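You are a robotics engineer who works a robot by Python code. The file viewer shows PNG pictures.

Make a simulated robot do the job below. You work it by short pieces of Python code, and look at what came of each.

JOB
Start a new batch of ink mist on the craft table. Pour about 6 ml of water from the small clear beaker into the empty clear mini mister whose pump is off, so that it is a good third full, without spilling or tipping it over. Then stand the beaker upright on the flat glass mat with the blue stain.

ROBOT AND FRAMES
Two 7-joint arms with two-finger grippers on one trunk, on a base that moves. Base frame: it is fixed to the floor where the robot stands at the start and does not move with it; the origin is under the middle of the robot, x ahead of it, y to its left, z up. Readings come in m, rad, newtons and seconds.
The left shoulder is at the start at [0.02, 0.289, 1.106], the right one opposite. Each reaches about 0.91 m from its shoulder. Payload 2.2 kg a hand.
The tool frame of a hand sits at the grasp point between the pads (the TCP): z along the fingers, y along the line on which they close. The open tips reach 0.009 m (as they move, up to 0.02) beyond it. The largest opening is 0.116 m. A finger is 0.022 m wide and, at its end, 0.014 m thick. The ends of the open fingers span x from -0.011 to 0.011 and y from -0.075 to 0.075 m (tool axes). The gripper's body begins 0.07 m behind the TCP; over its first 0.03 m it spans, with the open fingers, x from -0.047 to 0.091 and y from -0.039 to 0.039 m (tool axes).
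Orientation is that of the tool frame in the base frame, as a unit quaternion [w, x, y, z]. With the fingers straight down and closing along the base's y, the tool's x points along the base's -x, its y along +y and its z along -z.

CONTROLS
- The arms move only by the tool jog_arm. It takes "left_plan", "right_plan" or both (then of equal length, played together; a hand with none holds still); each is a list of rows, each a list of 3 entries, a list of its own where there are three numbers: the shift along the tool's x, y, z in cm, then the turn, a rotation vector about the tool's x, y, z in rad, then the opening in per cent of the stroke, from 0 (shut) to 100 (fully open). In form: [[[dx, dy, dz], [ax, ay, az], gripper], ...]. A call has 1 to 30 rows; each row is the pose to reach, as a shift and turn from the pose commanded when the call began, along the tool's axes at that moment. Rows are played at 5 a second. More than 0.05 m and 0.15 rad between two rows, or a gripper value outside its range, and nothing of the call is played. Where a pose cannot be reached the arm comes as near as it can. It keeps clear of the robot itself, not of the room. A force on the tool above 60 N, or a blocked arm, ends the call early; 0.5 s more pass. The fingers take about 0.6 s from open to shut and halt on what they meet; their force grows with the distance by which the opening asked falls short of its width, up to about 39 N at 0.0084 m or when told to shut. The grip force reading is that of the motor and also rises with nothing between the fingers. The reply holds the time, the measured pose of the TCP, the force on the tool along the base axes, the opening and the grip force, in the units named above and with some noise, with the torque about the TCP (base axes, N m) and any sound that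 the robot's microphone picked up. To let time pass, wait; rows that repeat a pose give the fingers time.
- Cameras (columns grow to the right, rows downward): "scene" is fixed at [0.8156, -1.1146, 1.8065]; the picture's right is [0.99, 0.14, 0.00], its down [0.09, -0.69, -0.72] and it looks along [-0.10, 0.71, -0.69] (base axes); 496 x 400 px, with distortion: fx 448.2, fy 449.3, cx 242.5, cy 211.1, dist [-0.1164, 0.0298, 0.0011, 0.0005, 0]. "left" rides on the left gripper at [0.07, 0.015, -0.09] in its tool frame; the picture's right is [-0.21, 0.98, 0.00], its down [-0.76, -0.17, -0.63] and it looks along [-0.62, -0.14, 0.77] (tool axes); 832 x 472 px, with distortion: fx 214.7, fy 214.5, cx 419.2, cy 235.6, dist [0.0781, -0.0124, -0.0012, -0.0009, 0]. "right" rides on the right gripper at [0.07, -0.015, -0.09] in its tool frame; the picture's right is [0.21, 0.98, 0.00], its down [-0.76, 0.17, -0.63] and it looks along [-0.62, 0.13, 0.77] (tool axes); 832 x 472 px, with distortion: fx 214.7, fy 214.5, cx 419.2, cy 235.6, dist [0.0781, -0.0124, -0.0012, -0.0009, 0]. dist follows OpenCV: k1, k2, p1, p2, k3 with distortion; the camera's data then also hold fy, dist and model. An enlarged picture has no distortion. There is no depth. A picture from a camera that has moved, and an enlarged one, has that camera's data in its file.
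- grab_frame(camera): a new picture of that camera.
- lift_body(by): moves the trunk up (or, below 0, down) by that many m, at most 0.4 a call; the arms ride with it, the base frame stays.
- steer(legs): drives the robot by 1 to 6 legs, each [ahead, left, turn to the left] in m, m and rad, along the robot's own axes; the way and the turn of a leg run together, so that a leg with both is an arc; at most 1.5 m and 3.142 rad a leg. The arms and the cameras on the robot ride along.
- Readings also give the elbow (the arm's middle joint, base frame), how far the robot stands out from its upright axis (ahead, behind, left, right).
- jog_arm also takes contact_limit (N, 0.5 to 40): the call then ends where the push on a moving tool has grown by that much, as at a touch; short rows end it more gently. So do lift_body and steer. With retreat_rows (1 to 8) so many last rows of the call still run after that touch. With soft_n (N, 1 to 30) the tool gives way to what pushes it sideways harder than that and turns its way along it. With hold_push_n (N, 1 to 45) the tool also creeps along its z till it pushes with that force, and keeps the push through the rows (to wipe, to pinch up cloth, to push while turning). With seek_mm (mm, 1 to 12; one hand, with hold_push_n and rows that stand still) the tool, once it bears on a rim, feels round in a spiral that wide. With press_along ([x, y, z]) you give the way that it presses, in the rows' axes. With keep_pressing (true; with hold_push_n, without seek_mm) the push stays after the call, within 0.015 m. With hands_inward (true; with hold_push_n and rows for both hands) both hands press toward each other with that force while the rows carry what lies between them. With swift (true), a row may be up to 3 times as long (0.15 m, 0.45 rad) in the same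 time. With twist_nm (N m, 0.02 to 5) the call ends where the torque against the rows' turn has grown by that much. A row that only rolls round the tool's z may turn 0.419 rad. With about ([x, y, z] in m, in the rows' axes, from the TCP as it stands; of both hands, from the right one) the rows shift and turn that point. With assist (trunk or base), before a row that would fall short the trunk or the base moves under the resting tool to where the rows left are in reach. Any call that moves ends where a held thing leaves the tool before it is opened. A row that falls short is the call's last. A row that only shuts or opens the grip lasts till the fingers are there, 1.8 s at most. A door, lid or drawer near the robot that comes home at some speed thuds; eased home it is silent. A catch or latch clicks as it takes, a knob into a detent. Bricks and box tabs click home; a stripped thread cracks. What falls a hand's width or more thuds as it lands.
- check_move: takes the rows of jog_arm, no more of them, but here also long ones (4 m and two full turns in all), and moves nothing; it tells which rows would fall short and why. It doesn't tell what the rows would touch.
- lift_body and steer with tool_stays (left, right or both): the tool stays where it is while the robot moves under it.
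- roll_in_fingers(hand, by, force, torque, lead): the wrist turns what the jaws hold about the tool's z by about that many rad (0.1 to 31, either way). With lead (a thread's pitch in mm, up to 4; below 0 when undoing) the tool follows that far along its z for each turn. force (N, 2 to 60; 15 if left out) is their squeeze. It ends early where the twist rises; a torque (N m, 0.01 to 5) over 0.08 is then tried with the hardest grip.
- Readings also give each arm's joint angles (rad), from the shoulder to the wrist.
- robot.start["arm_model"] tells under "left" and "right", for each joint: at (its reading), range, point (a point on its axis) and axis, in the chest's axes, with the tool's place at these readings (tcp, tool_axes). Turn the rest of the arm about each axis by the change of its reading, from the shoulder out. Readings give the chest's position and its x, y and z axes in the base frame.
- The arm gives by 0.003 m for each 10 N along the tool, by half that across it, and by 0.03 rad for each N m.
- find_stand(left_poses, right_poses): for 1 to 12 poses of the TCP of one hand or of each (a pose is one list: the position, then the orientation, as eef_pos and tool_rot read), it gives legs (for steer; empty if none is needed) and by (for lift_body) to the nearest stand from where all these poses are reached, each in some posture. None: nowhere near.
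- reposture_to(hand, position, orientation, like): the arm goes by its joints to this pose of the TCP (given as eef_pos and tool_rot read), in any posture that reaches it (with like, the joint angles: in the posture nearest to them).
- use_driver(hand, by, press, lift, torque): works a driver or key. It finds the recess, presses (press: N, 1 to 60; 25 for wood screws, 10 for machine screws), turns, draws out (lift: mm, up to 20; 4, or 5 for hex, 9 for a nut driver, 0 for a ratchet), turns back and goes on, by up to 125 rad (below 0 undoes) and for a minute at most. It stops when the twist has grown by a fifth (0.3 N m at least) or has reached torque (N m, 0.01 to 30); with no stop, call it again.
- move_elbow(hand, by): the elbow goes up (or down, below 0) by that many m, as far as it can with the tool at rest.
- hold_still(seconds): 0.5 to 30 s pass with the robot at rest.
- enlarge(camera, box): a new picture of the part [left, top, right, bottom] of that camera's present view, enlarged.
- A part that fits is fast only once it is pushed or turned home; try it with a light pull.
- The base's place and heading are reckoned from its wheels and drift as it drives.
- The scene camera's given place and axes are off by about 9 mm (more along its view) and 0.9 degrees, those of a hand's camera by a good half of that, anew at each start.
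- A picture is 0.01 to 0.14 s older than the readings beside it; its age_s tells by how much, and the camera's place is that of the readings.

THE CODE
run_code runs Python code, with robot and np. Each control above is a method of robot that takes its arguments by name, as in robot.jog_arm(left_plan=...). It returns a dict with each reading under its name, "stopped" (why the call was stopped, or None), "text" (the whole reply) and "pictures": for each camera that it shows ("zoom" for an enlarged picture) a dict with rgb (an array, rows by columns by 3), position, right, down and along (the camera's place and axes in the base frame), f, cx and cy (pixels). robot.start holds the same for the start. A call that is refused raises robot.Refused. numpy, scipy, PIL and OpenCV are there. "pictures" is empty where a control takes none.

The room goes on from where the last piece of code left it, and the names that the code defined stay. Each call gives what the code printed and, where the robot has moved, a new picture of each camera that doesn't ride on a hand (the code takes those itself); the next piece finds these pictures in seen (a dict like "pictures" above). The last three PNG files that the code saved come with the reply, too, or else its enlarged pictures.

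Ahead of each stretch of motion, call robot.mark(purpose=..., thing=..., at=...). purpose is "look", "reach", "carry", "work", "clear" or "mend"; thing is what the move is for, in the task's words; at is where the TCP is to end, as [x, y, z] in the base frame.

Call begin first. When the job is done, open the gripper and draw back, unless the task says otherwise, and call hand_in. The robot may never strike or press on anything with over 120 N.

Request:
begin()

```text
The code runs in /workdir/runs/start0.
clock: 0.0
left_eef_pos: [0.4556, 0.1322, 1.0935]
left_tool_rot: [-0.002, 0.001, 1.0, 0.0]
left_contact_force: [0.4, 0.1, 0.5]
left_ft_torque: [0.02, 0.02, 0.04]
left_finger_gap: 0.1146
left_grasp_force: 0.1
left_joint angles: [2.808, -0.068, 0.372, 1.74, -0.068, -1.065, 0.407]
left_elbow: [0.1647, 0.2517, 1.4403]
right_eef_pos: [0.3821, -0.2785, 1.0492]
right_tool_rot: [0.0, 0.0, 1.0, 0.001]
right_contact_force: [0.5, -0.2, -0.3]
right_ft_torque: [-0.02, 0.04, -0.01]
right_finger_gap: 0.1145
right_grasp_force: 0.0
right_joint angles: [2.955, -0.353, -0.204, 2.147, 0.482, -0.927, -0.449]
right_elbow: [0.1121, -0.172, 1.4403]
trunk travel left (down, up): [-0.249, 0.241]
robot x, y, heading: [0.0008, -0.0005, -0.002]
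stands out: [0.509, 0.274, 0.35, 0.362]
chest position: [0.0039, -0.001, 1.1056]
chest axes: [[1.0, 0.0, -0.0031], [0.0, 1.0, 0.0002], [0.0031, -0.0002, 1.0]]
at 0 s; pictures: scene
```

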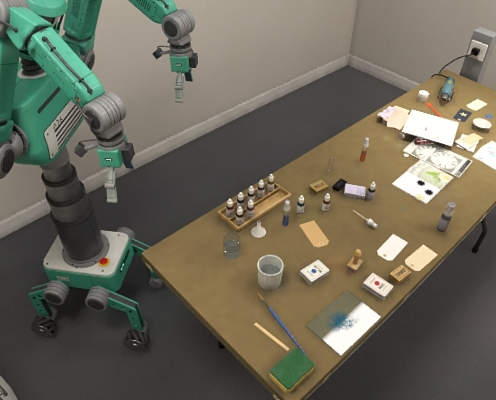

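```python
from PIL import Image
import os, json
def save(p,name,scale=1):
    im=Image.fromarray(np.asarray(p['rgb']).astype(np.uint8))
    if scale!=1: im=im.resize((int(im.width*scale),int(im.height*scale)),Image.LANCZOS)
    im.save(name)
def info(p):
    return {k:(np.round(v,4).tolist() if not isinstance(v,str) else v) for k,v in p.items() if k!='rgb'}
print(robot.start.keys())
print(robot.start['arm_model'])
S0=robot.start['pictures']['scene']
print(info(S0))
r=robot.enlarge(camera='scene',box=[200,130,400,300])
print(r['text'])
Z1=r['pictures']['zoom'];print(info(Z1),Z1['rgb'].shape)
save(Z1,'z1.png')
for h in ['left','right']:
    r=robot.grab_frame(camera=h)
    p=r['pictures'][h]; print(info(p)); save(p,h+'0.png')
    globals()[h+'0']=p
```

```text
dict_keys(['stopped', 'text', 'clock', 'left_eef_pos', 'left_tool_rot', 'left_contact_force', 'left_ft_torque', 'left_finger_gap', 'left_grasp_force', 'left_joint angles', 'left_elbow', 'right_eef_pos', 'right_tool_rot', 'right_contact_force', 'right_ft_torque', 'right_finger_gap', 'right_grasp_force', 'right_joint angles', 'right_elbow', 'trunk travel left (down, up)', 'robot x, y, heading', 'stands out', 'chest position', 'chest axes', 'pictures', 'arm_model'])
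{'left': {'at': [2.80806, -0.06807, 0.37193, 1.74027, -0.06859, -1.06517, 0.40649], 'range': [[-1.15192, 2.96706], [-0.40143, 2.56563], [-2.56563, 2.56563], [0.03491, 2.51327], [-2.86234, 2.86234], [-2.00713, 2.00713], [-3.00197, 3.00197]], 'point': [[0.0166, 0.2158, 0.0011], [0.0166, 0.2887, 0.001], [0.052, 0.2813, 0.1041], [0.1618, 0.2527, 0.3344], [0.263, 0.2115, 0.3101], [0.4472, 0.1324, 0.2004], [0.4475, 0.1324, 0.1454]], 'axis': [[0.0, -1.0, 0.0002], [-0.9459, 0.0, 0.3245], [-0.3238, 0.0678, -0.9437], [0.3644, 0.9294, -0.0582], [-0.8061, 0.3461, 0.4801], [-0.3955, -0.9185, -0.0019], [-0.0052, 0.0002, 1.0]], 'slides': [False, False, False, False, False, False, False], 'tcp': [0.4483, 0.1324, -0.0072], 'tool_axes': [[-1.0, 0.0, -0.0052], [0.0, 1.0, -0.0002], [0.0052, -0.0002, -1.0]]}, 'right': {'at': [2.95484, -0.35203, -0.20333, 2.14693, 0.48189, -0.92747, -0.44855], 'range': [[-1.15192, 2.96706], [-0.40143, 2.56563], [-2.56563, 2.56563], [0.03491, 2.51327], [-2.86234, 2.86234], [-2.00713, 2.00713], [-3.00197, 3.00197]], 'point': [[0.0166, -0.2155, 0.0011], [0.0166, -0.2884, 0.0011], [0.0353, -0.2507, 0.1019], [0.1095, -0.1688, 0.3336], [0.2086, -0.2003, 0.2919], [0.3741, -0.2796, 0.1559], [0.3745, -0.2795, 0.1009]], 'axis': [[0.0, -1.0, 0.0002], [0.9832, 0.0, -0.1826], [0.1714, 0.3449, 0.9229], [0.1369, 0.9193, -0.369], [0.7247, -0.3469, -0.5953], [-0.4344, -0.9007, -0.0039], [0.0068, 0.001, -1.0]], 'slides': [False, False, False, False, False, False, False], 'tcp': [0.3756, -0.2793, -0.0517], 'tool_axes': [[-1.0, 0.0007, -0.0068], [0.0007, 1.0, 0.001], [0.0068, 0.001, -1.0]]}}
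{'position': [0.8156, -1.1146, 1.8065], 'right': [0.9907, 0.1361, 0.0], 'down': [0.0943, -0.6869, -0.7206], 'along': [-0.098, 0.7139, -0.6934], 'f': 448.2, 'cx': 242.5, 'cy': 211.1, 'fy': 449.3, 'dist': [-0.1164, 0.0298, 0.0011, 0.0005, 0.0], 'model': 'radial', 'age_s': 0.053}
2.28 times; it has an f, cx and cy of its own
{'position': [0.8156, -1.1146, 1.8065], 'right': [0.9907, 0.1361, 0.0], 'down': [0.0943, -0.6869, -0.7206], 'along': [-0.098, 0.7139, -0.6934], 'f': 1023.2, 'cx': 113.6, 'cy': 188.1, 'age_s': 0.053} (394, 496, 3)
{'position': [0.3856, 0.1473, 1.1852], 'right': [0.215, 0.9766, 0.0009], 'down': [0.757, -0.1672, 0.6316], 'along': [0.617, -0.1351, -0.7752], 'f': 214.7, 'cx': 419.2, 'cy': 235.6, 'fy': 214.5, 'dist': [0.0781, -0.0124, -0.0012, -0.0009, 0.0], 'model': 'radial', 'age_s': 0.046}
{'position': [0.3136, -0.2945, 1.1398], 'right': [-0.2149, 0.9767, 0.0017], 'down': [0.7556, 0.1651, 0.634], 'along': [0.6188, 0.1375, -0.7734], 'f': 214.7, 'cx': 419.2, 'cy': 235.6, 'fy': 214.5, 'dist': [0.0781, -0.0124, -0.0012, -0.0009, 0.0], 'model': 'radial', 'age_s': 0.042}
at 0 s; pictures: z1.png, left0.png, right0.png
```

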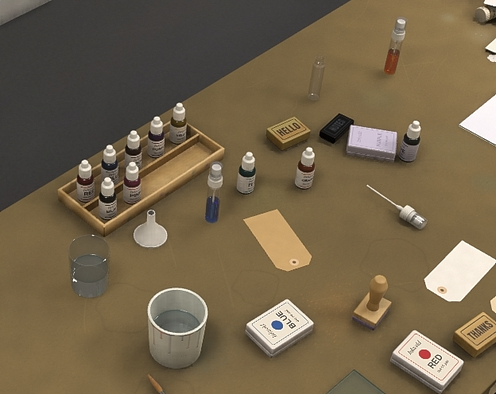

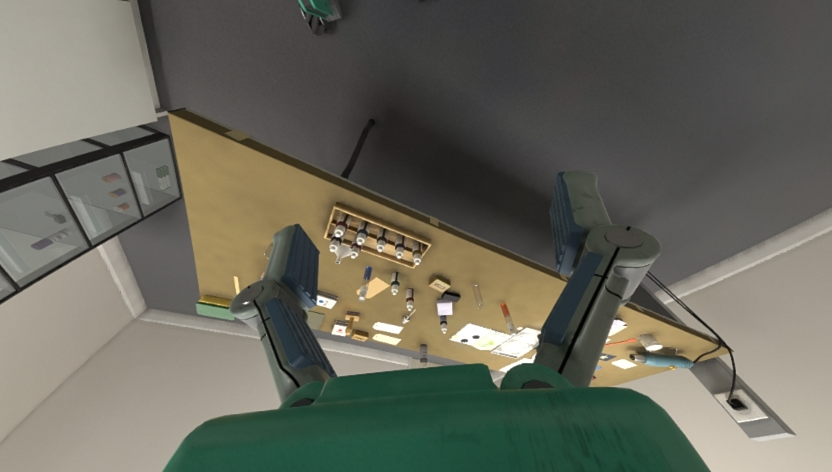

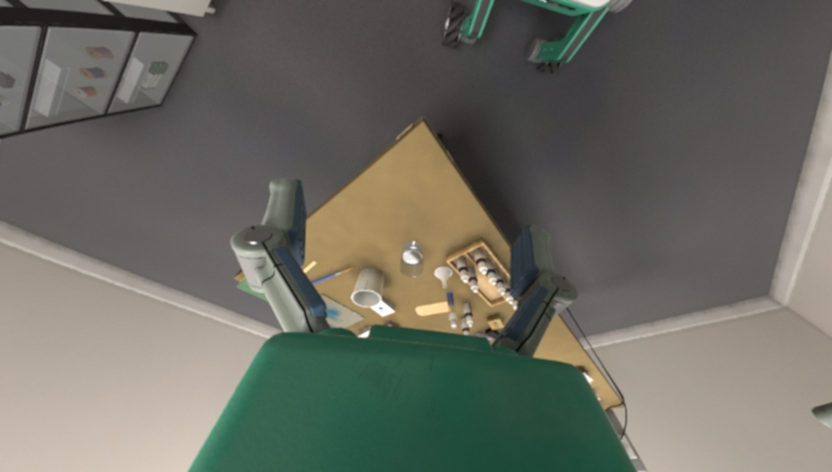

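```python
def zoom(cam,box,name,scale=1):
    r=robot.enlarge(camera=cam,box=[int(b) for b in box]); p=r['pictures']['zoom']; save(p,name,scale); print(name,r['text'],p['rgb'].shape,{k:p[k] for k in ['f','cx','cy']}); return p
Zb=zoom('scene',[205,210,280,270],'zb.png',2)
Zm=zoom('scene',[305,130,380,190],'zm.png',2)
Zg=zoom('scene',[285,275,400,368],'zg.png',2)
```

```text
zb.png 6.57 times; it has an f, cx and cy of its own (394, 496, 3) {'f': 2946.0, 'cx': 247.9, 'cy': 7.1}
zm.png 6.46 times; it has an f, cx and cy of its own (394, 496, 3) {'f': 2893.3, 'cx': -404.9, 'cy': 530.4}
zg.png 4.07 times; it has an f, cx and cy of its own (394, 496, 3) {'f': 1826.1, 'cx': -168.5, 'cy': -260.7}
at 0 s; pictures: zb.png, zm.png, zg.png
```

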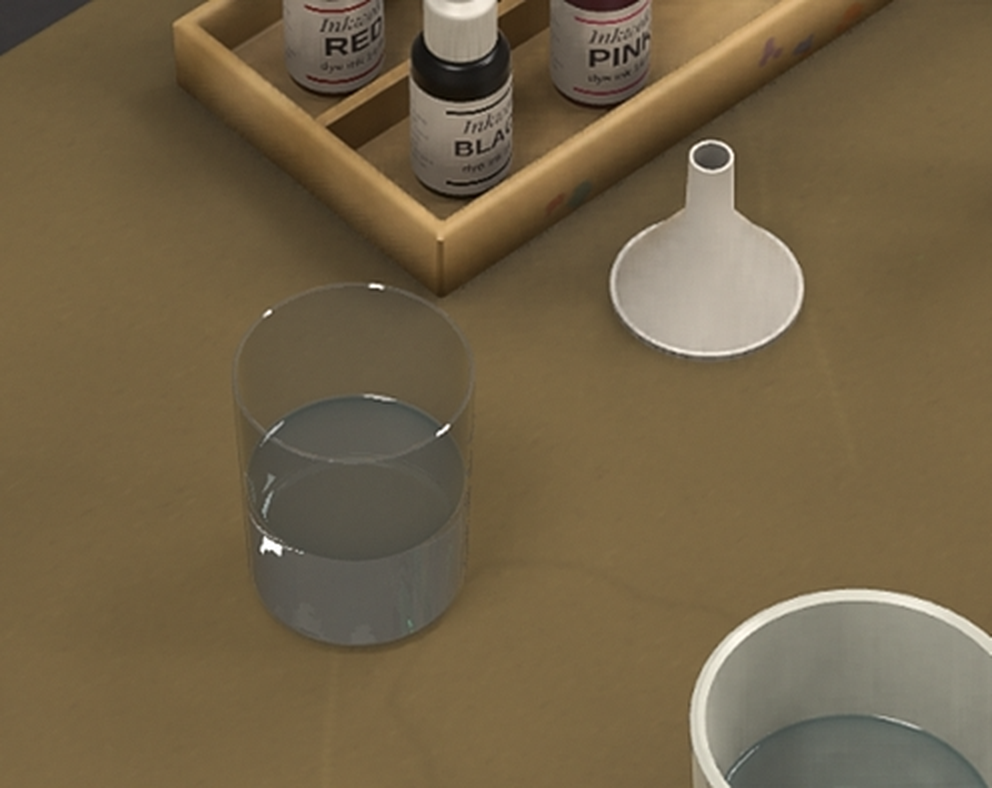

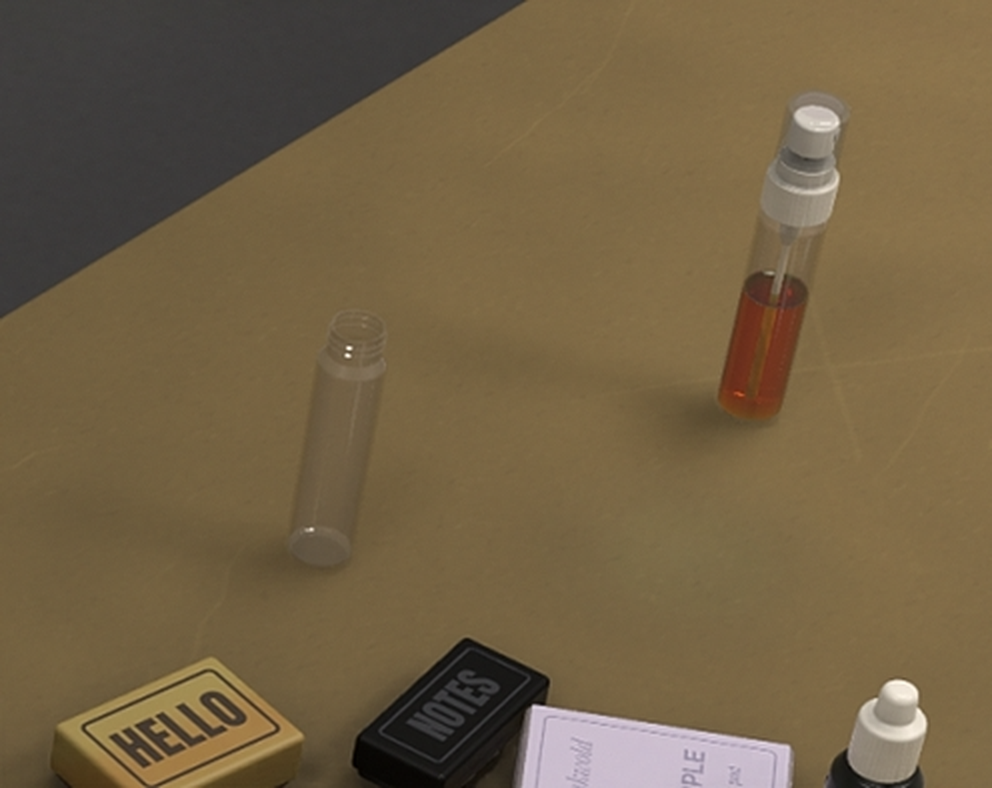

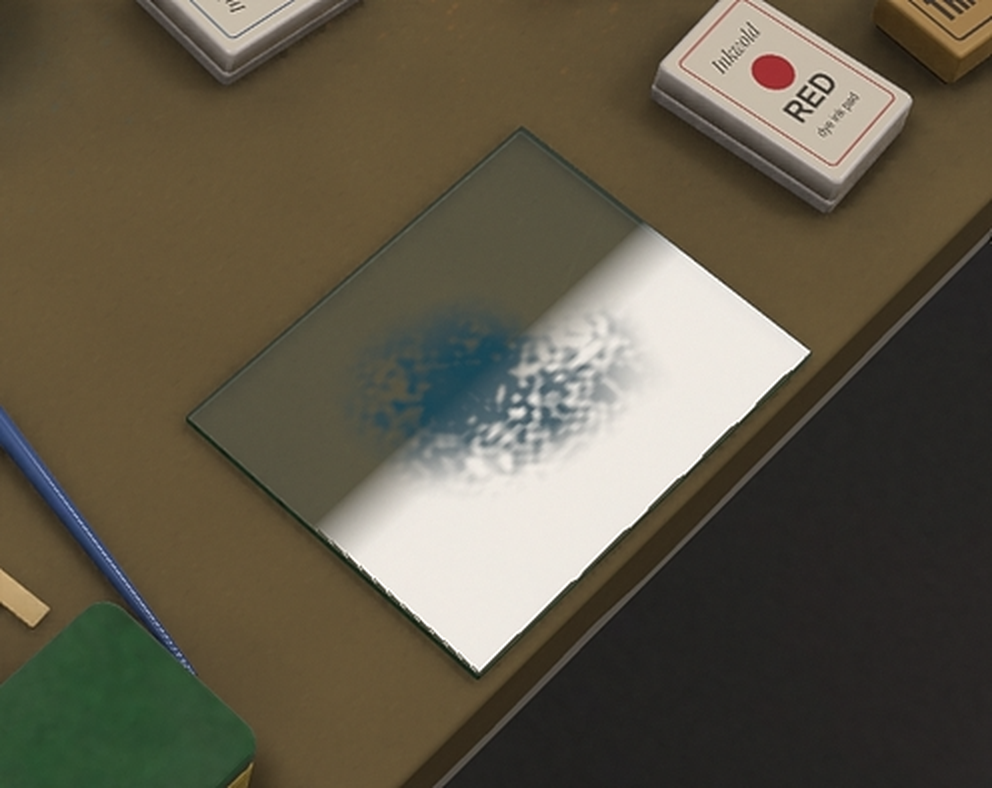

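```python
Rb=zoom('right',[360,225,500,305],'rb.png')
Lm=zoom('left',[405,260,545,340],'lm.png')
Lt=zoom('left',[300,190,470,290],'lt.png')
```

```text
rb.png 5.95 times; it has an f, cx and cy of its own (474, 832, 3) {'f': 1277.0, 'cx': 352.9, 'cy': 63.2}
lm.png 6.00 times; it has an f, cx and cy of its own (474, 832, 3) {'f': 1287.9, 'cx': 89.7, 'cy': -143.6}
lt.png 4.76 times; it has an f, cx and cy of its own (474, 832, 3) {'f': 1022.2, 'cx': 572.5, 'cy': 215.8}
at 0 s; pictures: rb.png, lm.png, lt.png
```

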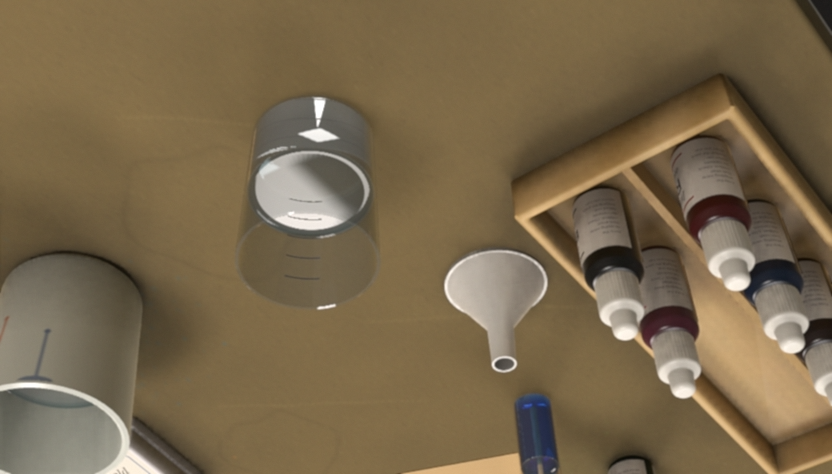

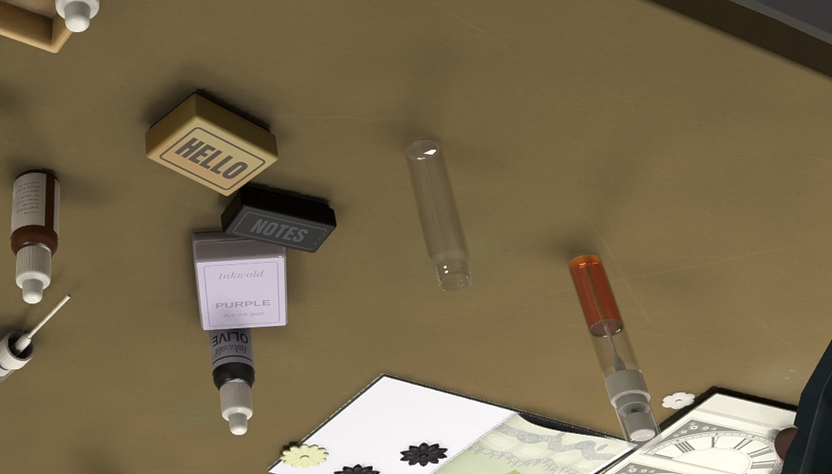

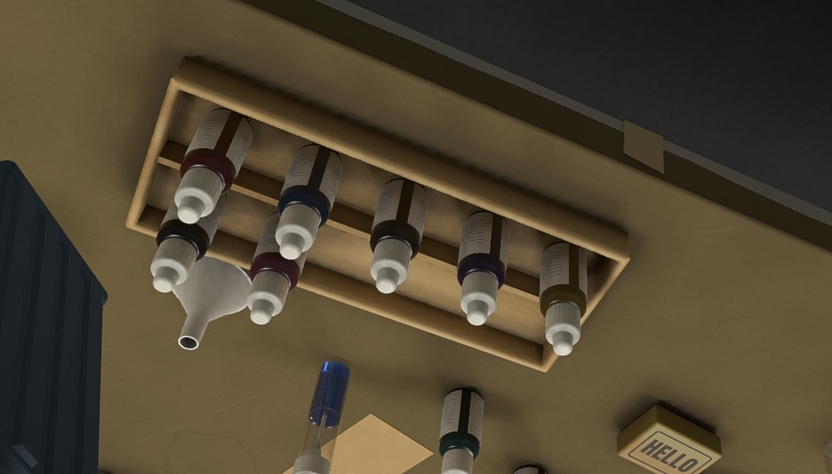

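```python
import cv2
from scipy.spatial.transform import Rotation as Rot
from scipy.optimize import least_squares
np.set_printoptions(precision=4,suppress=True,linewidth=160)
def camR(p): return np.array([p['right'],p['down'],p['along']],float).T
def nrm(p,uv):
    u,v=uv
    if 'dist' in p and p['dist'] is not None:
        K=np.array([[p['f'],0,p['cx']],[0,p.get('fy',p['f']),p['cy']],[0,0,1]],float)
        x=cv2.undistortPointsIter(np.array([[[u,v]]],float),K,np.array(p['dist'],float),None,None,(3,100,1e-9))[0,0]
        return np.array([x[0],x[1],1])
    return np.array([(u-p['cx'])/p['f'],(v-p['cy'])/p['f'],1])
def ray(p,uv):
    d=camR(p)@nrm(p,uv); return np.array(p['position'],float),d/np.linalg.norm(d)
def tri(*obs):
    A=np.zeros((3,3));b=np.zeros(3);rs=[ray(p,uv) for p,uv in obs]
    for o,d in rs:
        M=np.eye(3)-np.outer(d,d);A+=M;b+=M@o
    X=np.linalg.solve(A,b)
    return X,[round(float(np.linalg.norm(np.cross(X-o,d)))*1000,1) for o,d in rs]
def onz(p,uv,z):
    o,d=ray(p,uv);return o+d*(z-o[2])/d[2]
def proj(p,X):
    X=np.atleast_2d(X).astype(float);c=(X-np.array(p['position']))@camR(p)
    if 'dist' in p and p['dist'] is not None:
        K=np.array([[p['f'],0,p['cx']],[0,p.get('fy',p['f']),p['cy']],[0,0,1]],float)
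        return cv2.projectPoints(c,np.zeros(3),np.zeros(3),K,np.array(p['dist'],float))[0][:,0]
    return np.c_[c[:,0]/c[:,2]*p['f']+p['cx'],c[:,1]/c[:,2]*p['f']+p['cy']]
h=lambda u,v:((u-0.5)/2,(v-0.5)/2)
print('funnel tip',tri((Zb,h(711,156)),(Rb,(504.5,364)),(Lt,(188.5,343))))
print('funnel tip',tri((Rb,(504.5,364)),(Lt,(188.5,343))))
print('funnel base',tri((Zb,h(707,287)),(Rb,(496,286))))
print('tray corner',tri((Zb,h(441,236)),(Rb,(516,217)),(Lt,(127,225))))
print('beaker rim',tri((Zb,h(354,372)),(Rb,(309,260))))
print('beaker water',tri((Zb,h(357,478)),(Rb,(312,191))))
print('mister top',tri((Zm,h(358,327)),(Lm,(455,278))))
print('mister bot',tri((Zm,h(320,547)),(Lm,(423,149))))
print('hello corner',tri((Zm,h(213,659)),(Lm,(277,159))),tri((Zm,h(54,733)),(Lm,(195,113))),tri((Zm,h(302,735)),(Lm,(226,195))))
print('table corner',tri((S0,(143,254)),(left0,(168,112)),(right0,(423,119))))
```

```text
funnel tip (array([ 0.7291, -0.1349,  0.8079]), [6.0, 4.2, 2.1])
funnel tip (array([ 0.7287, -0.1375,  0.8049]), [0.7, 0.7])
funnel base (array([ 0.7309, -0.1337,  0.7631]), [4.2, 4.2])
tray corner (array([ 0.6655, -0.1462,  0.7834]), [6.0, 3.9, 2.8])
beaker rim (array([ 0.6601, -0.2316,  0.8282]), [3.9, 3.9])
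beaker water (array([ 0.6602, -0.2315,  0.7927]), [3.8, 3.8])
mister top (array([0.9563, 0.204 , 0.8413]), [6.4, 6.4])
mister bot (array([0.9561, 0.2038, 0.7649]), [5.8, 5.8])
hello corner (array([0.9245, 0.1291, 0.7823]), [5.4, 5.4]) (array([0.8822, 0.0943, 0.7806]), [5.3, 5.3]) (array([0.9485, 0.0996, 0.7825]), [5.6, 5.6])
table corner (array([ 0.3857, -0.2701,  0.7616]), [4.8, 5.0, 1.7])
at 0 s; pictures: none, as the robot has not moved
```

```python
tiles=[]
for y0 in range(70,400,66):
    for x0 in range(130,496,83):
        x1=min(x0+100,496);y1=min(y0+80,400)
        tiles.append(robot.enlarge(camera='scene',box=[x1-100,y1-80,x1,y1])['pictures']['zoom'])
def ortho(ps,x0,x1,y0,y1,res,z):
    xs=np.arange(x0,x1,res);ys=np.arange(y1,y0,-res)
    X,Y=np.meshgrid(xs,ys);P=np.c_[X.ravel(),Y.ravel(),np.full(X.size,z)]
    out=np.zeros(X.shape+(3,),np.uint8)
    for p in ps:
        uv=proj(p,P).reshape(X.shape+(2,)).astype(np.float32)
        dep=((P-np.array(p['position']))@np.array(p['along'])).reshape(X.shape)
        H,W=p['rgb'].shape[:2]
        m=(uv[...,0]>2)&(uv[...,0]<W-3)&(uv[...,1]>2)&(uv[...,1]<H-3)&(dep>0)
        im=cv2.remap(np.asarray(p['rgb']).astype(np.uint8),uv[...,0],uv[...,1],cv2.INTER_LINEAR)
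        out[m]=im[m]
    return out
def grid(im,x0,x1,y0,y1,res,st=0.1):
    im=im.copy()
    for x in np.arange(np.ceil(x0/st)*st,x1,st):
        c=int(round((x-x0)/res));cv2.line(im,(c,0),(c,im.shape[0]),(0,200,200),1);cv2.putText(im,'%.2f'%x,(c+2,12),0,0.4,(255,255,0))
    for y in np.arange(np.ceil(y0/st)*st,y1,st):
        c=int(round((y1-y)/res));cv2.line(im,(0,c),(im.shape[1],c),(0,200,200),1);cv2.putText(im,'%.2f'%y,(2,c-2),0,0.4,(255,255,0))
    return im
A=(0.3,1.4,-0.75,0.5,0.00125)
Image.fromarray(grid(ortho(tiles,*A,0.761),*A)).save('map.png')
Zr=zoom('scene',[0,120,260,400],'zr.png',2)
Zh=zoom('scene',[60,90,180,215],'zh.png',2)
print('leg foot',onz(left0,(372,122),0.0),onz(S0,(221,346),0.0),onz(right0,(440,135),0))
```

```text
zr.png 1.34 times; it has an f, cx and cy of its own (394, 496, 3) {'f': 602.3, 'cx': 379.8, 'cy': 127.2}
zh.png 3.07 times; it has an f, cx and cy of its own (394, 496, 3) {'f': 1376.3, 'cx': 632.7, 'cy': 382.2}
leg foot [ 0.5793 -0.1303  0.    ] [ 0.5829 -0.126   0.    ] [ 0.5814 -0.1291  0.    ]
at 0 s; pictures: map.png, zr.png, zh.png
```

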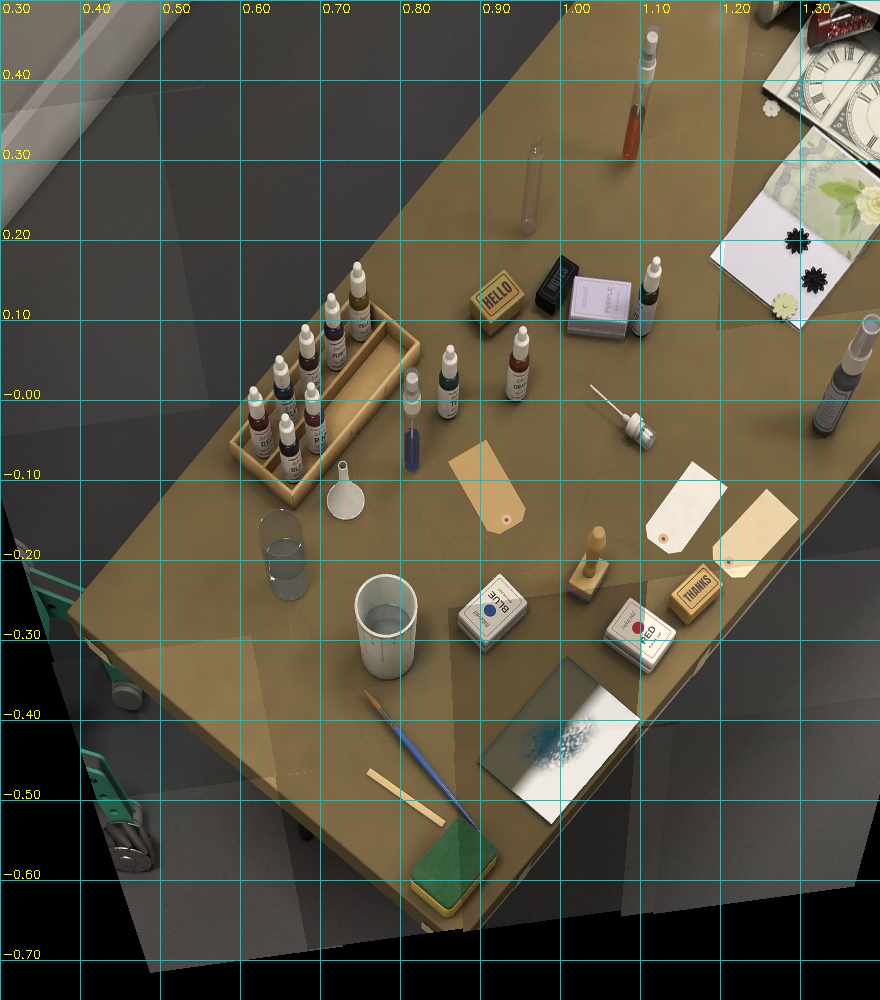

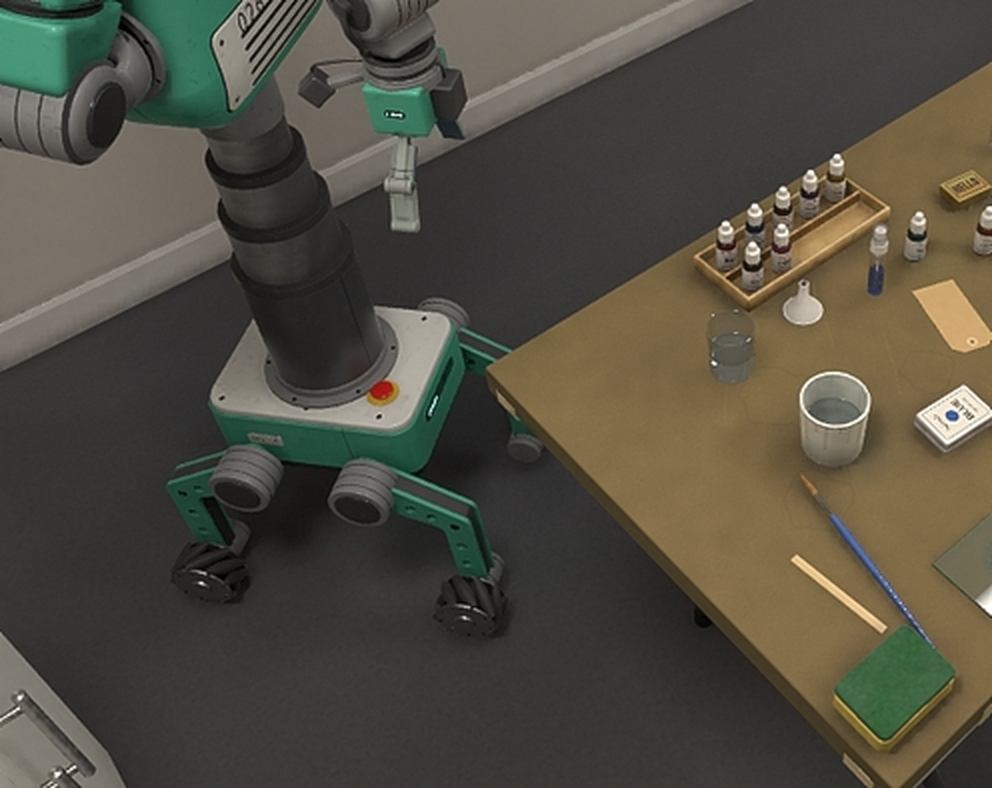

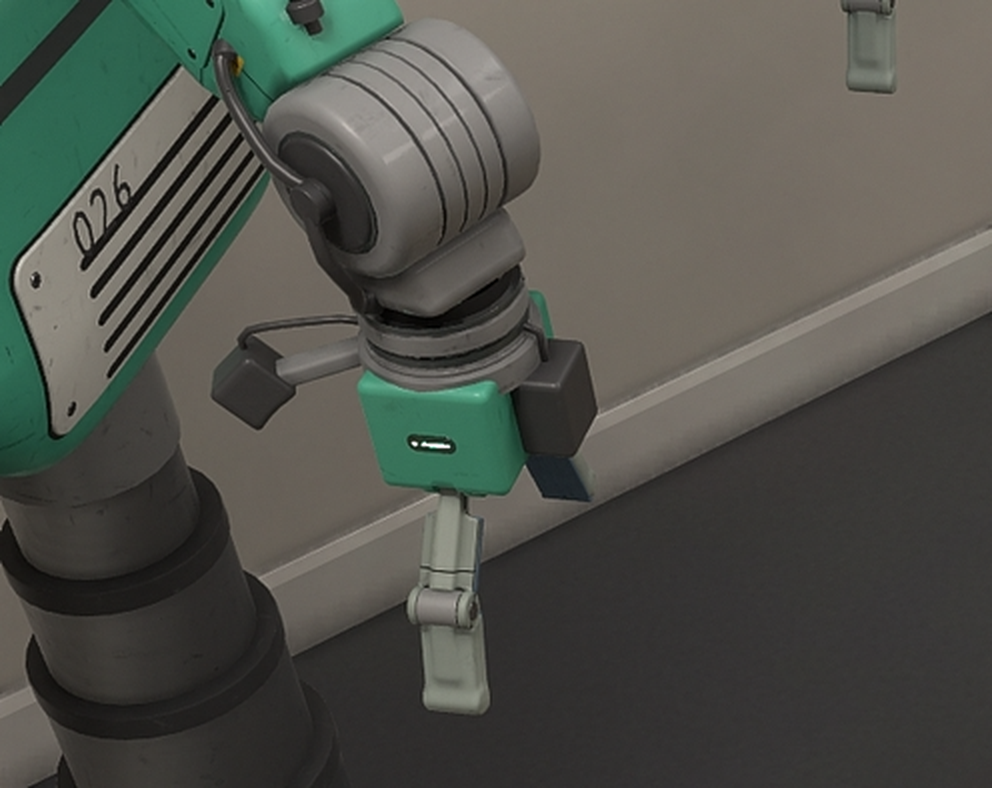

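```python
AM=robot.start['arm_model']
def fk(hand,q,full=False):
    m=AM[hand];R=np.eye(3);t=np.zeros(3);pts=[];axs=[]
    for i in range(7):
        a=np.array(m['axis'][i]);a=a/np.linalg.norm(a);p=np.array(m['point'][i])
        pts.append(R@p+t);axs.append(R@a)
        Ri=cv2.Rodrigues(a*(q[i]-m['at'][i]))[0]
        t=t+R@(p-Ri@p);R=R@Ri
    P=R@np.array(m['tcp'])+t;Rt=R@np.array(m['tool_axes']).T
    if full: return P,Rt,np.array(pts),np.array(axs)
    return P,Rt
def Q2R(q): return Rot.from_quat([q[1],q[2],q[3],q[0]]).as_matrix()
def R2Q(R):
    q=Rot.from_matrix(R).as_quat();return [float(q[3]),float(q[0]),float(q[1]),float(q[2])]
def Rz(a): return Rot.from_euler('z',a,degrees=True).as_matrix()
def toolR(az,pitch,up=True,roll=0):
    a,p=np.radians([az,pitch])
    z=np.array([np.cos(a)*np.cos(p),np.sin(a)*np.cos(p),-np.sin(p)])
    x=np.array([np.cos(a)*np.sin(p),np.sin(a)*np.sin(p),np.cos(p)])*(1 if up else -1)
    return np.c_[x,np.cross(z,x),z]@Rz(roll)
def ik(hand,P,R,q0,it=100):
    lim=np.array(AM[hand]['range']);q=np.array(q0,float)
    for k in range(it):
        p,Rt,pts,axs=fk(hand,q,True)
        e=np.r_[P-p,0.3*Rot.from_matrix(R@Rt.T).as_rotvec()]
        if np.linalg.norm(e)<1e-4:break
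        J=np.r_[np.cross(axs,p-pts).T,0.3*axs.T]
        free=np.ones(7,bool)
        for _ in range(3):
            Jf=J*free
            dq=Jf.T@np.linalg.solve(Jf@Jf.T+1e-4*np.eye(6),e)
            bad=((q<=lim[:,0]+0.0101)&(dq<0))|((q>=lim[:,1]-0.0101)&(dq>0))
            if not bad.any():break
            free&=~bad
        dq*=min(1,0.2/max(1e-9,np.abs(dq).max()))
        q=np.clip(q+dq,lim[:,0]+0.01,lim[:,1]-0.01)
    return q,np.linalg.norm(e)
st=robot.start
qR=np.array(st['right_joint angles']);qL=np.array(st['left_joint angles'])
def inchest(P,R,base,zc=1.1056):
    B=Rz(base[2]);return B.T@(np.array(P)-np.array([base[0],base[1],zc]))-np.array([0.003,0,0]),B.T@R
rng=np.random.default_rng(0)
def sols(hand,P,R,base,zc=1.1056,n=40):
    lim=np.array(AM[hand]['range']);out=[]
    Pc,Rc=inchest(P,R,base,zc)
    for i in range(n):
        q,e=ik(hand,Pc,Rc,rng.uniform(lim[:,0],lim[:,1]))
        if e<1e-3: out.append(np.r_[q,fk(hand,q,True)[2][3]])
    return np.array(sorted(out,key=lambda a:-a[-1]))
print(np.round(sols('right',[0.66,-0.232,0.80],toolR(0,35),(0,0,0)),2))
def rows_for(hand,poses,cur):
    P0,R0=cur
    return [[(100*R0.T@(np.array(P)-P0)).tolist(),Rot.from_matrix(R0.T@R).as_rotvec().tolist(),float(g)] for P,R,g in poses]
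cur=(np.array(st['right_eef_pos']),Q2R(st['right_tool_rot']))
for sgn in (1,-1):
    poses=[]
    for s in np.linspace(0,1,25)[1:]:
        poses.append((cur[0]+(np.array([0.58,-0.232,0.87])-cur[0])*s,toolR(0,90-55*s,False,sgn*179*s),100))
    r=robot.check_move(right_plan=rows_for('right',poses,cur));print(sgn,r)
```

```text
[[ 1.99 -0.01  0.15  1.7   0.21  0.68  2.91  0.36 -0.28  0.12]
 [ 1.99 -0.01  0.15  1.7   0.21  0.68  2.91  0.36 -0.28  0.12]
 [ 2.   -0.23 -0.06  1.7   0.1   0.64 -2.99  0.35 -0.21  0.12]
 [ 1.99  0.02  0.17  1.7   0.22  0.69  2.87  0.36 -0.29  0.12]
 [ 2.   -0.28 -0.12  1.7   0.07  0.64 -2.89  0.35 -0.19  0.12]
 [ 1.98 -0.38 -0.22  1.7   0.01  0.63 -2.71  0.34 -0.16  0.11]
 [ 1.98 -0.39 -0.23  1.7   0.    0.63 -2.69  0.34 -0.16  0.11]
 [ 1.94  0.2   0.36  1.7   0.28  0.74  2.56  0.36 -0.35  0.1 ]
 [ 1.89  0.31  0.49  1.7   0.31  0.78  2.38  0.36 -0.39  0.08]
 [ 1.51  0.64  1.11  1.7   0.32  0.94  1.75  0.32 -0.48 -0.03]
 [ 1.31  0.69  1.41  1.7   0.29  0.99  1.54  0.31 -0.5  -0.08]
 [ 1.29  0.69  1.44  1.7  -2.85 -1.   -1.62  0.3  -0.5  -0.09]
 [ 1.26  0.69  1.48  1.7   0.28  1.    1.49  0.3  -0.5  -0.09]
 [ 1.03  0.68  1.79  1.7   0.24  1.05  1.28  0.28 -0.49 -0.15]
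 [ 0.94  0.66  1.92  1.7   0.22  1.07  1.19  0.27 -0.49 -0.17]
 [ 0.54  0.39  2.55  1.7   0.07  1.14  0.66  0.22 -0.41 -0.28]
 [ 0.54  0.39  2.55  1.7   0.07  1.14  0.66  0.22 -0.41 -0.28]]
1 {'stopped': None, 'text': 'every row is in reach', 'every row is in reach': '', 'pictures': {}}
-1 {'stopped': None, 'text': "right hand would fall short: row 18 (row 18: the arm would meet the robot's body; short by 0.004 m and 0.052 rad; another posture of the arm reaches the last pose; with assist the robot looks for a place from which the rows are in reach)", 'right hand would fall short': "row 18 (row 18: the arm would meet the robot's body; short by 0.004 m and 0.052 rad; another posture of the arm reaches the last pose; with assist the robot looks for a place from which the rows are in reach)", 'pictures': {}}
at 0 s; pictures: scene
```

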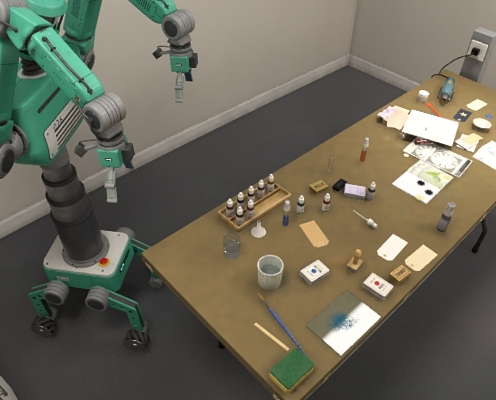

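```python
from scipy.spatial.transform import Slerp
print('wall',onz(S0,(2,237),0),onz(S0,(200,134),0),onz(S0,(349,66),0),onz(S0,(410,90),0))
BK=np.array([0.660,-0.232,0.80]);MI=np.array([0.956,0.204,0.86]);MAT=np.array([0.997,-0.43,0.805])
def rel(P,R,base):
    B=Rz(base[2]);return B.T@(np.array(P)-np.array([base[0],base[1],0])),B.T@R
def dirv(az): return np.array([np.cos(np.radians(az)),np.sin(np.radians(az)),0])
def seq(up,al,azg,base,azp,azm):
    W=[]
    pre=BK-0.08*toolR(azg,al)[:,2]
    for s in (0.25,0.5,0.75,1):
        W.append((cur[0]+(pre-cur[0])*s,toolR(azg*s,90+(al-90)*s,False,180*s if up else 0)))
    W.append((BK,toolR(azg,al,up)))
    W.append(rel(MI-0.08*dirv(azp)+[0,0,0.07],toolR(azp,al,up),base))
    W.append(rel(MI-0.05*dirv(azp)+[0,0,0.03],toolR(azp,al+30,up),base))
    W.append(rel(MI-0.042*dirv(azp),toolR(azp,al+55,up),base))
    W.append(rel(MI-0.042*dirv(azp),toolR(azp,al+65,up),base))
    W.append(rel(MI-0.08*dirv(azp)+[0,0,0.07],toolR(azp,al,up),base))
    W.append(rel(MAT+[0,0,0.13],toolR(azm,al,up),base))
    W.append(rel(MAT,toolR(azm,al,up),base))
    W.append(rel(MAT-0.1*toolR(azm,al)[:,2]+[0,0,0.04],toolR(azm,al,up),base))
    return W
def simq(W,q0,c0,hand='right'):
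    q=q0.copy();P0,R0=c0
    for P,R in W:
        sl=Slerp([0,1],Rot.from_matrix([R0,R]))
        for s in np.linspace(0,1,12)[1:]:
            q,e=ik(hand,*inchest(P0+(P-P0)*s,sl(s).as_matrix(),(0,0,0)),q,30)
        print('   ',np.round(q,2),round(e,4),np.round(fk(hand,q,True)[2][3],2));P0,R0=P,R
for args in [(True,38,15,(0.47,0.47,0),5,-45),(True,38,15,(0.55,0.48,-15),0,-45),(False,52,10,(0.47,0.45,0),-10,-45)]:
    W=seq(*args);print(args)
    print(robot.check_move(right_plan=rows_for('right',[(P,R,70) for P,R in W],cur))['text'])
    simq(W,qR,cur)
```

```text
wall [-0.7618  0.3518  0.    ] [ 0.1531  1.4865 -0.    ] [1.2547 2.7405 0.    ] [1.7495 2.381  0.    ]
(True, 38, 15, (0.47, 0.47, 0), 5, -45)
right hand would fall short: row 6, 7, 10, 11 (row 6: joint 4 at its end (1 is at the shoulder); short by 0.054 m and 0.035 rad; another posture of the arm reaches the last pose; with assist the robot looks for a place from which the rows are in reach)
    [ 2.81 -0.39 -0.21  2.17  0.85 -0.63  0.01] 0.0 [ 0.16 -0.16  0.31]
    [ 2.66 -0.18 -0.07  2.17  1.42 -0.23  0.14] 0.0001 [ 0.21 -0.22  0.31]
    [ 2.43 -0.25 -0.15  2.11  2.43 -0.49 -0.06] 0.0 [ 0.27 -0.2   0.25]
    [ 2.2  -0.05 -0.04  1.97  2.77 -0.7   0.19] 0.0 [ 0.33 -0.27  0.19]
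    [ 2.01 -0.07 -0.03  1.68  2.78 -0.6   0.21] 0.0001 [ 0.36 -0.27  0.13]
    [ 2.52 -0.39 -0.14  2.5   2.85 -0.89  0.51] 0.0493 [ 0.24 -0.15  0.26]
    [ 2.58 -0.13 -0.03  2.31  2.31 -0.18  0.83] 0.0 [ 0.24 -0.24  0.29]
    [2.36 0.31 0.3  1.98 2.37 0.64 0.6 ] 0.0 [ 0.28 -0.39  0.23]
    [2.27 0.33 0.36 1.84 2.47 0.87 0.5 ] 0.0001 [ 0.3 -0.4  0.2]
    [ 2.52 -0.39 -0.18  2.5   2.77 -0.9   0.56] 0.0486 [ 0.24 -0.15  0.26]
    [ 2.14  0.69 -0.64  1.08  1.54 -0.22  1.72] 0.0001 [ 0.26 -0.54  0.13]
    [ 1.77  0.75 -0.47  0.92  2.1  -0.25  1.27] 0.0 [ 0.27 -0.55  0.03]
    [ 2.16  0.51 -0.82  1.48  2.34 -0.45  1.06] 0.0 [ 0.28 -0.49  0.15]
(True, 38, 15, (0.55, 0.48, -15), 0, -45)
right hand would fall short: row 6, 7, 10, 11 (row 6: joint 4 at its end (1 is at the shoulder); short by 0.064 m and 0.0 rad; another posture of the arm reaches the last pose; with assist the robot looks for a place from which the rows are in reach)
    [ 2.81 -0.39 -0.21  2.17  0.85 -0.63  0.01] 0.0 [ 0.16 -0.16  0.31]
    [ 2.66 -0.18 -0.07  2.17  1.42 -0.23  0.14] 0.0001 [ 0.21 -0.22  0.31]
    [ 2.43 -0.25 -0.15  2.11  2.43 -0.49 -0.06] 0.0 [ 0.27 -0.2   0.25]
    [ 2.2  -0.05 -0.04  1.97  2.77 -0.7   0.19] 0.0 [ 0.33 -0.27  0.19]
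    [ 2.01 -0.07 -0.03  1.68  2.78 -0.6   0.21] 0.0001 [ 0.36 -0.27  0.13]
    [ 2.63 -0.39  0.1   2.5   2.85 -0.81  0.43] 0.0553 [ 0.21 -0.15  0.28]
    [ 2.62 -0.22  0.21  2.33  2.66 -0.14  0.53] 0.0 [ 0.22 -0.2   0.29]
    [ 2.39 -0.    0.35  2.    2.67  0.53  0.43] 0.0 [ 0.29 -0.28  0.25]
    [2.31 0.03 0.38 1.86 2.72 0.78 0.37] 0.0 [ 0.3  -0.29  0.23]
    [ 2.63 -0.39  0.1   2.5   2.85 -0.81  0.43] 0.0553 [ 0.21 -0.15  0.28]
    [2.11 0.79 0.05 1.02 2.02 0.15 0.68] 0.0 [ 0.25 -0.55  0.11]
    [ 1.75  0.71  0.03  0.85  2.09 -0.06  0.83] 0.0 [ 0.29 -0.53  0.02]
    [ 2.19  0.47 -0.51  1.44  2.41 -0.31  0.76] 0.0 [ 0.29 -0.47  0.17]
(False, 52, 10, (0.47, 0.45, 0), -10, -45)
right hand would fall short: row 6, 11 (row 6: joint 4 at its end (1 is at the shoulder); short by 0.007 m and 0.0 rad; another posture of the arm reaches the last pose; with assist the robot looks for a place from which the rows are in reach)
    [ 2.81 -0.29 -0.14  2.12  0.58 -0.63 -0.52] 0.0001 [ 0.16 -0.19  0.32]
    [ 2.65 -0.18 -0.05  2.07  0.66 -0.32 -0.62] 0.0 [ 0.21 -0.23  0.3 ]
    [ 2.47 -0.    0.07  1.98  0.64  0.   -0.73] 0.0 [ 0.27 -0.29  0.27]
    [ 2.24  0.18  0.23  1.84  0.49  0.26 -0.79] 0.0 [ 0.32 -0.35  0.2 ]
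    [ 2.03  0.14  0.24  1.59  0.49  0.22 -0.79] 0.0001 [ 0.35 -0.33  0.13]
    [ 2.62  0.11  0.37  2.5   0.85  0.68 -0.53] 0.0059 [ 0.22 -0.32  0.3 ]
    [ 2.56 -0.39 -0.08  2.14  0.89 -0.41 -0.47] 0.0 [ 0.23 -0.15  0.27]
    [ 2.29 -0.37 -0.23  1.78  0.61 -0.95 -0.23] 0.0 [ 0.29 -0.16  0.2 ]
    [ 2.2  -0.34 -0.26  1.65  0.54 -1.16 -0.18] 0.0 [ 0.31 -0.17  0.18]
    [ 2.66  0.    0.32  2.5   0.77  0.59 -0.39] 0.0059 [ 0.21 -0.28  0.31]
    [ 2.14  0.69 -0.62  0.94  0.54 -0.44 -0.43] 0.0 [ 0.26 -0.53  0.12]
    [ 1.83  0.79 -0.36  0.83  0.59 -0.31 -0.51] 0.0 [ 0.26 -0.56  0.04]
    [ 2.37  0.67 -0.64  1.32  0.54 -0.21 -0.57] 0.0 [ 0.23 -0.53  0.18]
at 0 s; pictures: scene
```

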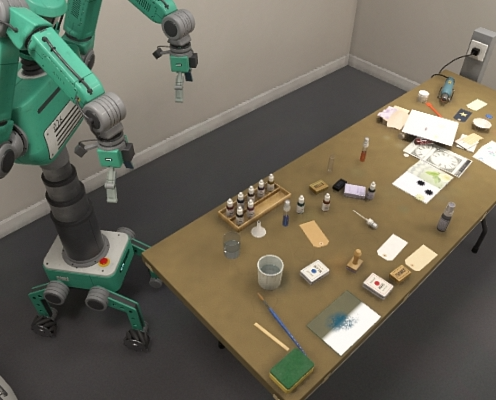

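```python
import time
t0=time.time()
def pano(cam,box,w=None):
    if cam=='scene': tw,th=(w or 82),int((w or 82)*0.8);W,H=496,400
    else: tw,th=(w or 200),int((w or 200)*0.565);W,H=832,472
    nx=max(1,int(np.ceil((box[2]-box[0]-tw)/(tw*0.85)))+1);ny=max(1,int(np.ceil((box[3]-box[1]-th)/(th*0.85)))+1)
    out=[]
    for y in np.linspace(box[1],max(box[1],box[3]-th),ny):
        for x in np.linspace(box[0],max(box[0],box[2]-tw),nx):
            x=int(np.clip(x,0,W-tw));y=int(np.clip(y,0,H-th))
            out.append(robot.enlarge(camera=cam,box=[x,y,x+tw,y+th])['pictures']['zoom'])
    return out
V={}
V['R0']=dict(cam='right',t=pano('right',[230,110,600,345],160))
V['L0']=dict(cam='left',t=pano('left',[290,195,570,375],140))
V['S']=dict(cam='scene',t=pano('scene',[205,125,470,400],82))
print(time.time()-t0,[len(v['t']) for v in V.values()])
def sample(ts,P,shape):
    out=np.zeros(shape+(3,),np.uint8);best=np.zeros(shape)
    for p in ts:
        uv=proj(p,P).reshape(shape+(2,)).astype(np.float32)
        dep=((P-np.array(p['position']))@np.array(p['along'])).reshape(shape)
        H,W=p['rgb'].shape[:2]
        sc=np.minimum(np.minimum(uv[...,0],W-1-uv[...,0]),np.minimum(uv[...,1],H-1-uv[...,1]))*(dep>0)
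        sc=np.where(sc>3,1+max(0,sc[shape[0]//2,shape[1]//2])+sc*1e-3,0)
        m=sc>best
        if not m.any():continue
        im=cv2.remap(np.asarray(p['rgb']).astype(np.uint8),uv[...,0],uv[...,1],cv2.INTER_CUBIC)
        out[m]=im[m];best[m]=sc[m]
    return out
def vview(ts,X,width,n=400,m=None,up=(0,0,1)):
    m=m or n
    o=np.array(ts[0]['position'],float);a=np.array(X)-o;D=np.linalg.norm(a);a/=D
    r=np.cross(a,up);r/=np.linalg.norm(r);d=np.cross(a,r);f=n*D/width
    u,v=np.meshgrid(np.arange(n)-n/2,np.arange(m)-m/2)
    P=o+a+u.reshape(-1,1)/f*r+v.reshape(-1,1)/f*d
    return dict(position=o,right=r,down=d,along=a,f=f,cx=n/2,cy=m/2,rgb=sample(ts,P,(m,n)))
def oview(ts,X,width,n=200):
    u,v=np.meshgrid(np.arange(n)-n/2,np.arange(n)-n/2)
    P=np.array(X)+np.c_[u.ravel(),-v.ravel(),0*u.ravel()]*width/n
    return sample(ts,P,(n,n))
Image.fromarray(np.hstack([oview(V[k]['t'],[0.95,-0.1,0.761],0.95,600) for k in ['S','L0','R0']])).save('o.png')
print(V['R0']['t'][0]['position'],V['R0']['t'][-1]['position'],V['R0']['t'][0]['along'],V['R0']['t'][-1]['along'])
print(robot.grab_frame(camera='right').keys())
```

```text
23.431777715682983 [9, 9, 20]
[ 0.3136 -0.2945  1.1398] [ 0.3136 -0.2945  1.1398] [ 0.6188  0.1375 -0.7734] [ 0.6188  0.1375 -0.7734]
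dict_keys(['stopped', 'text', 'taken', 'pictures'])
at 0 s; pictures: o.png
```

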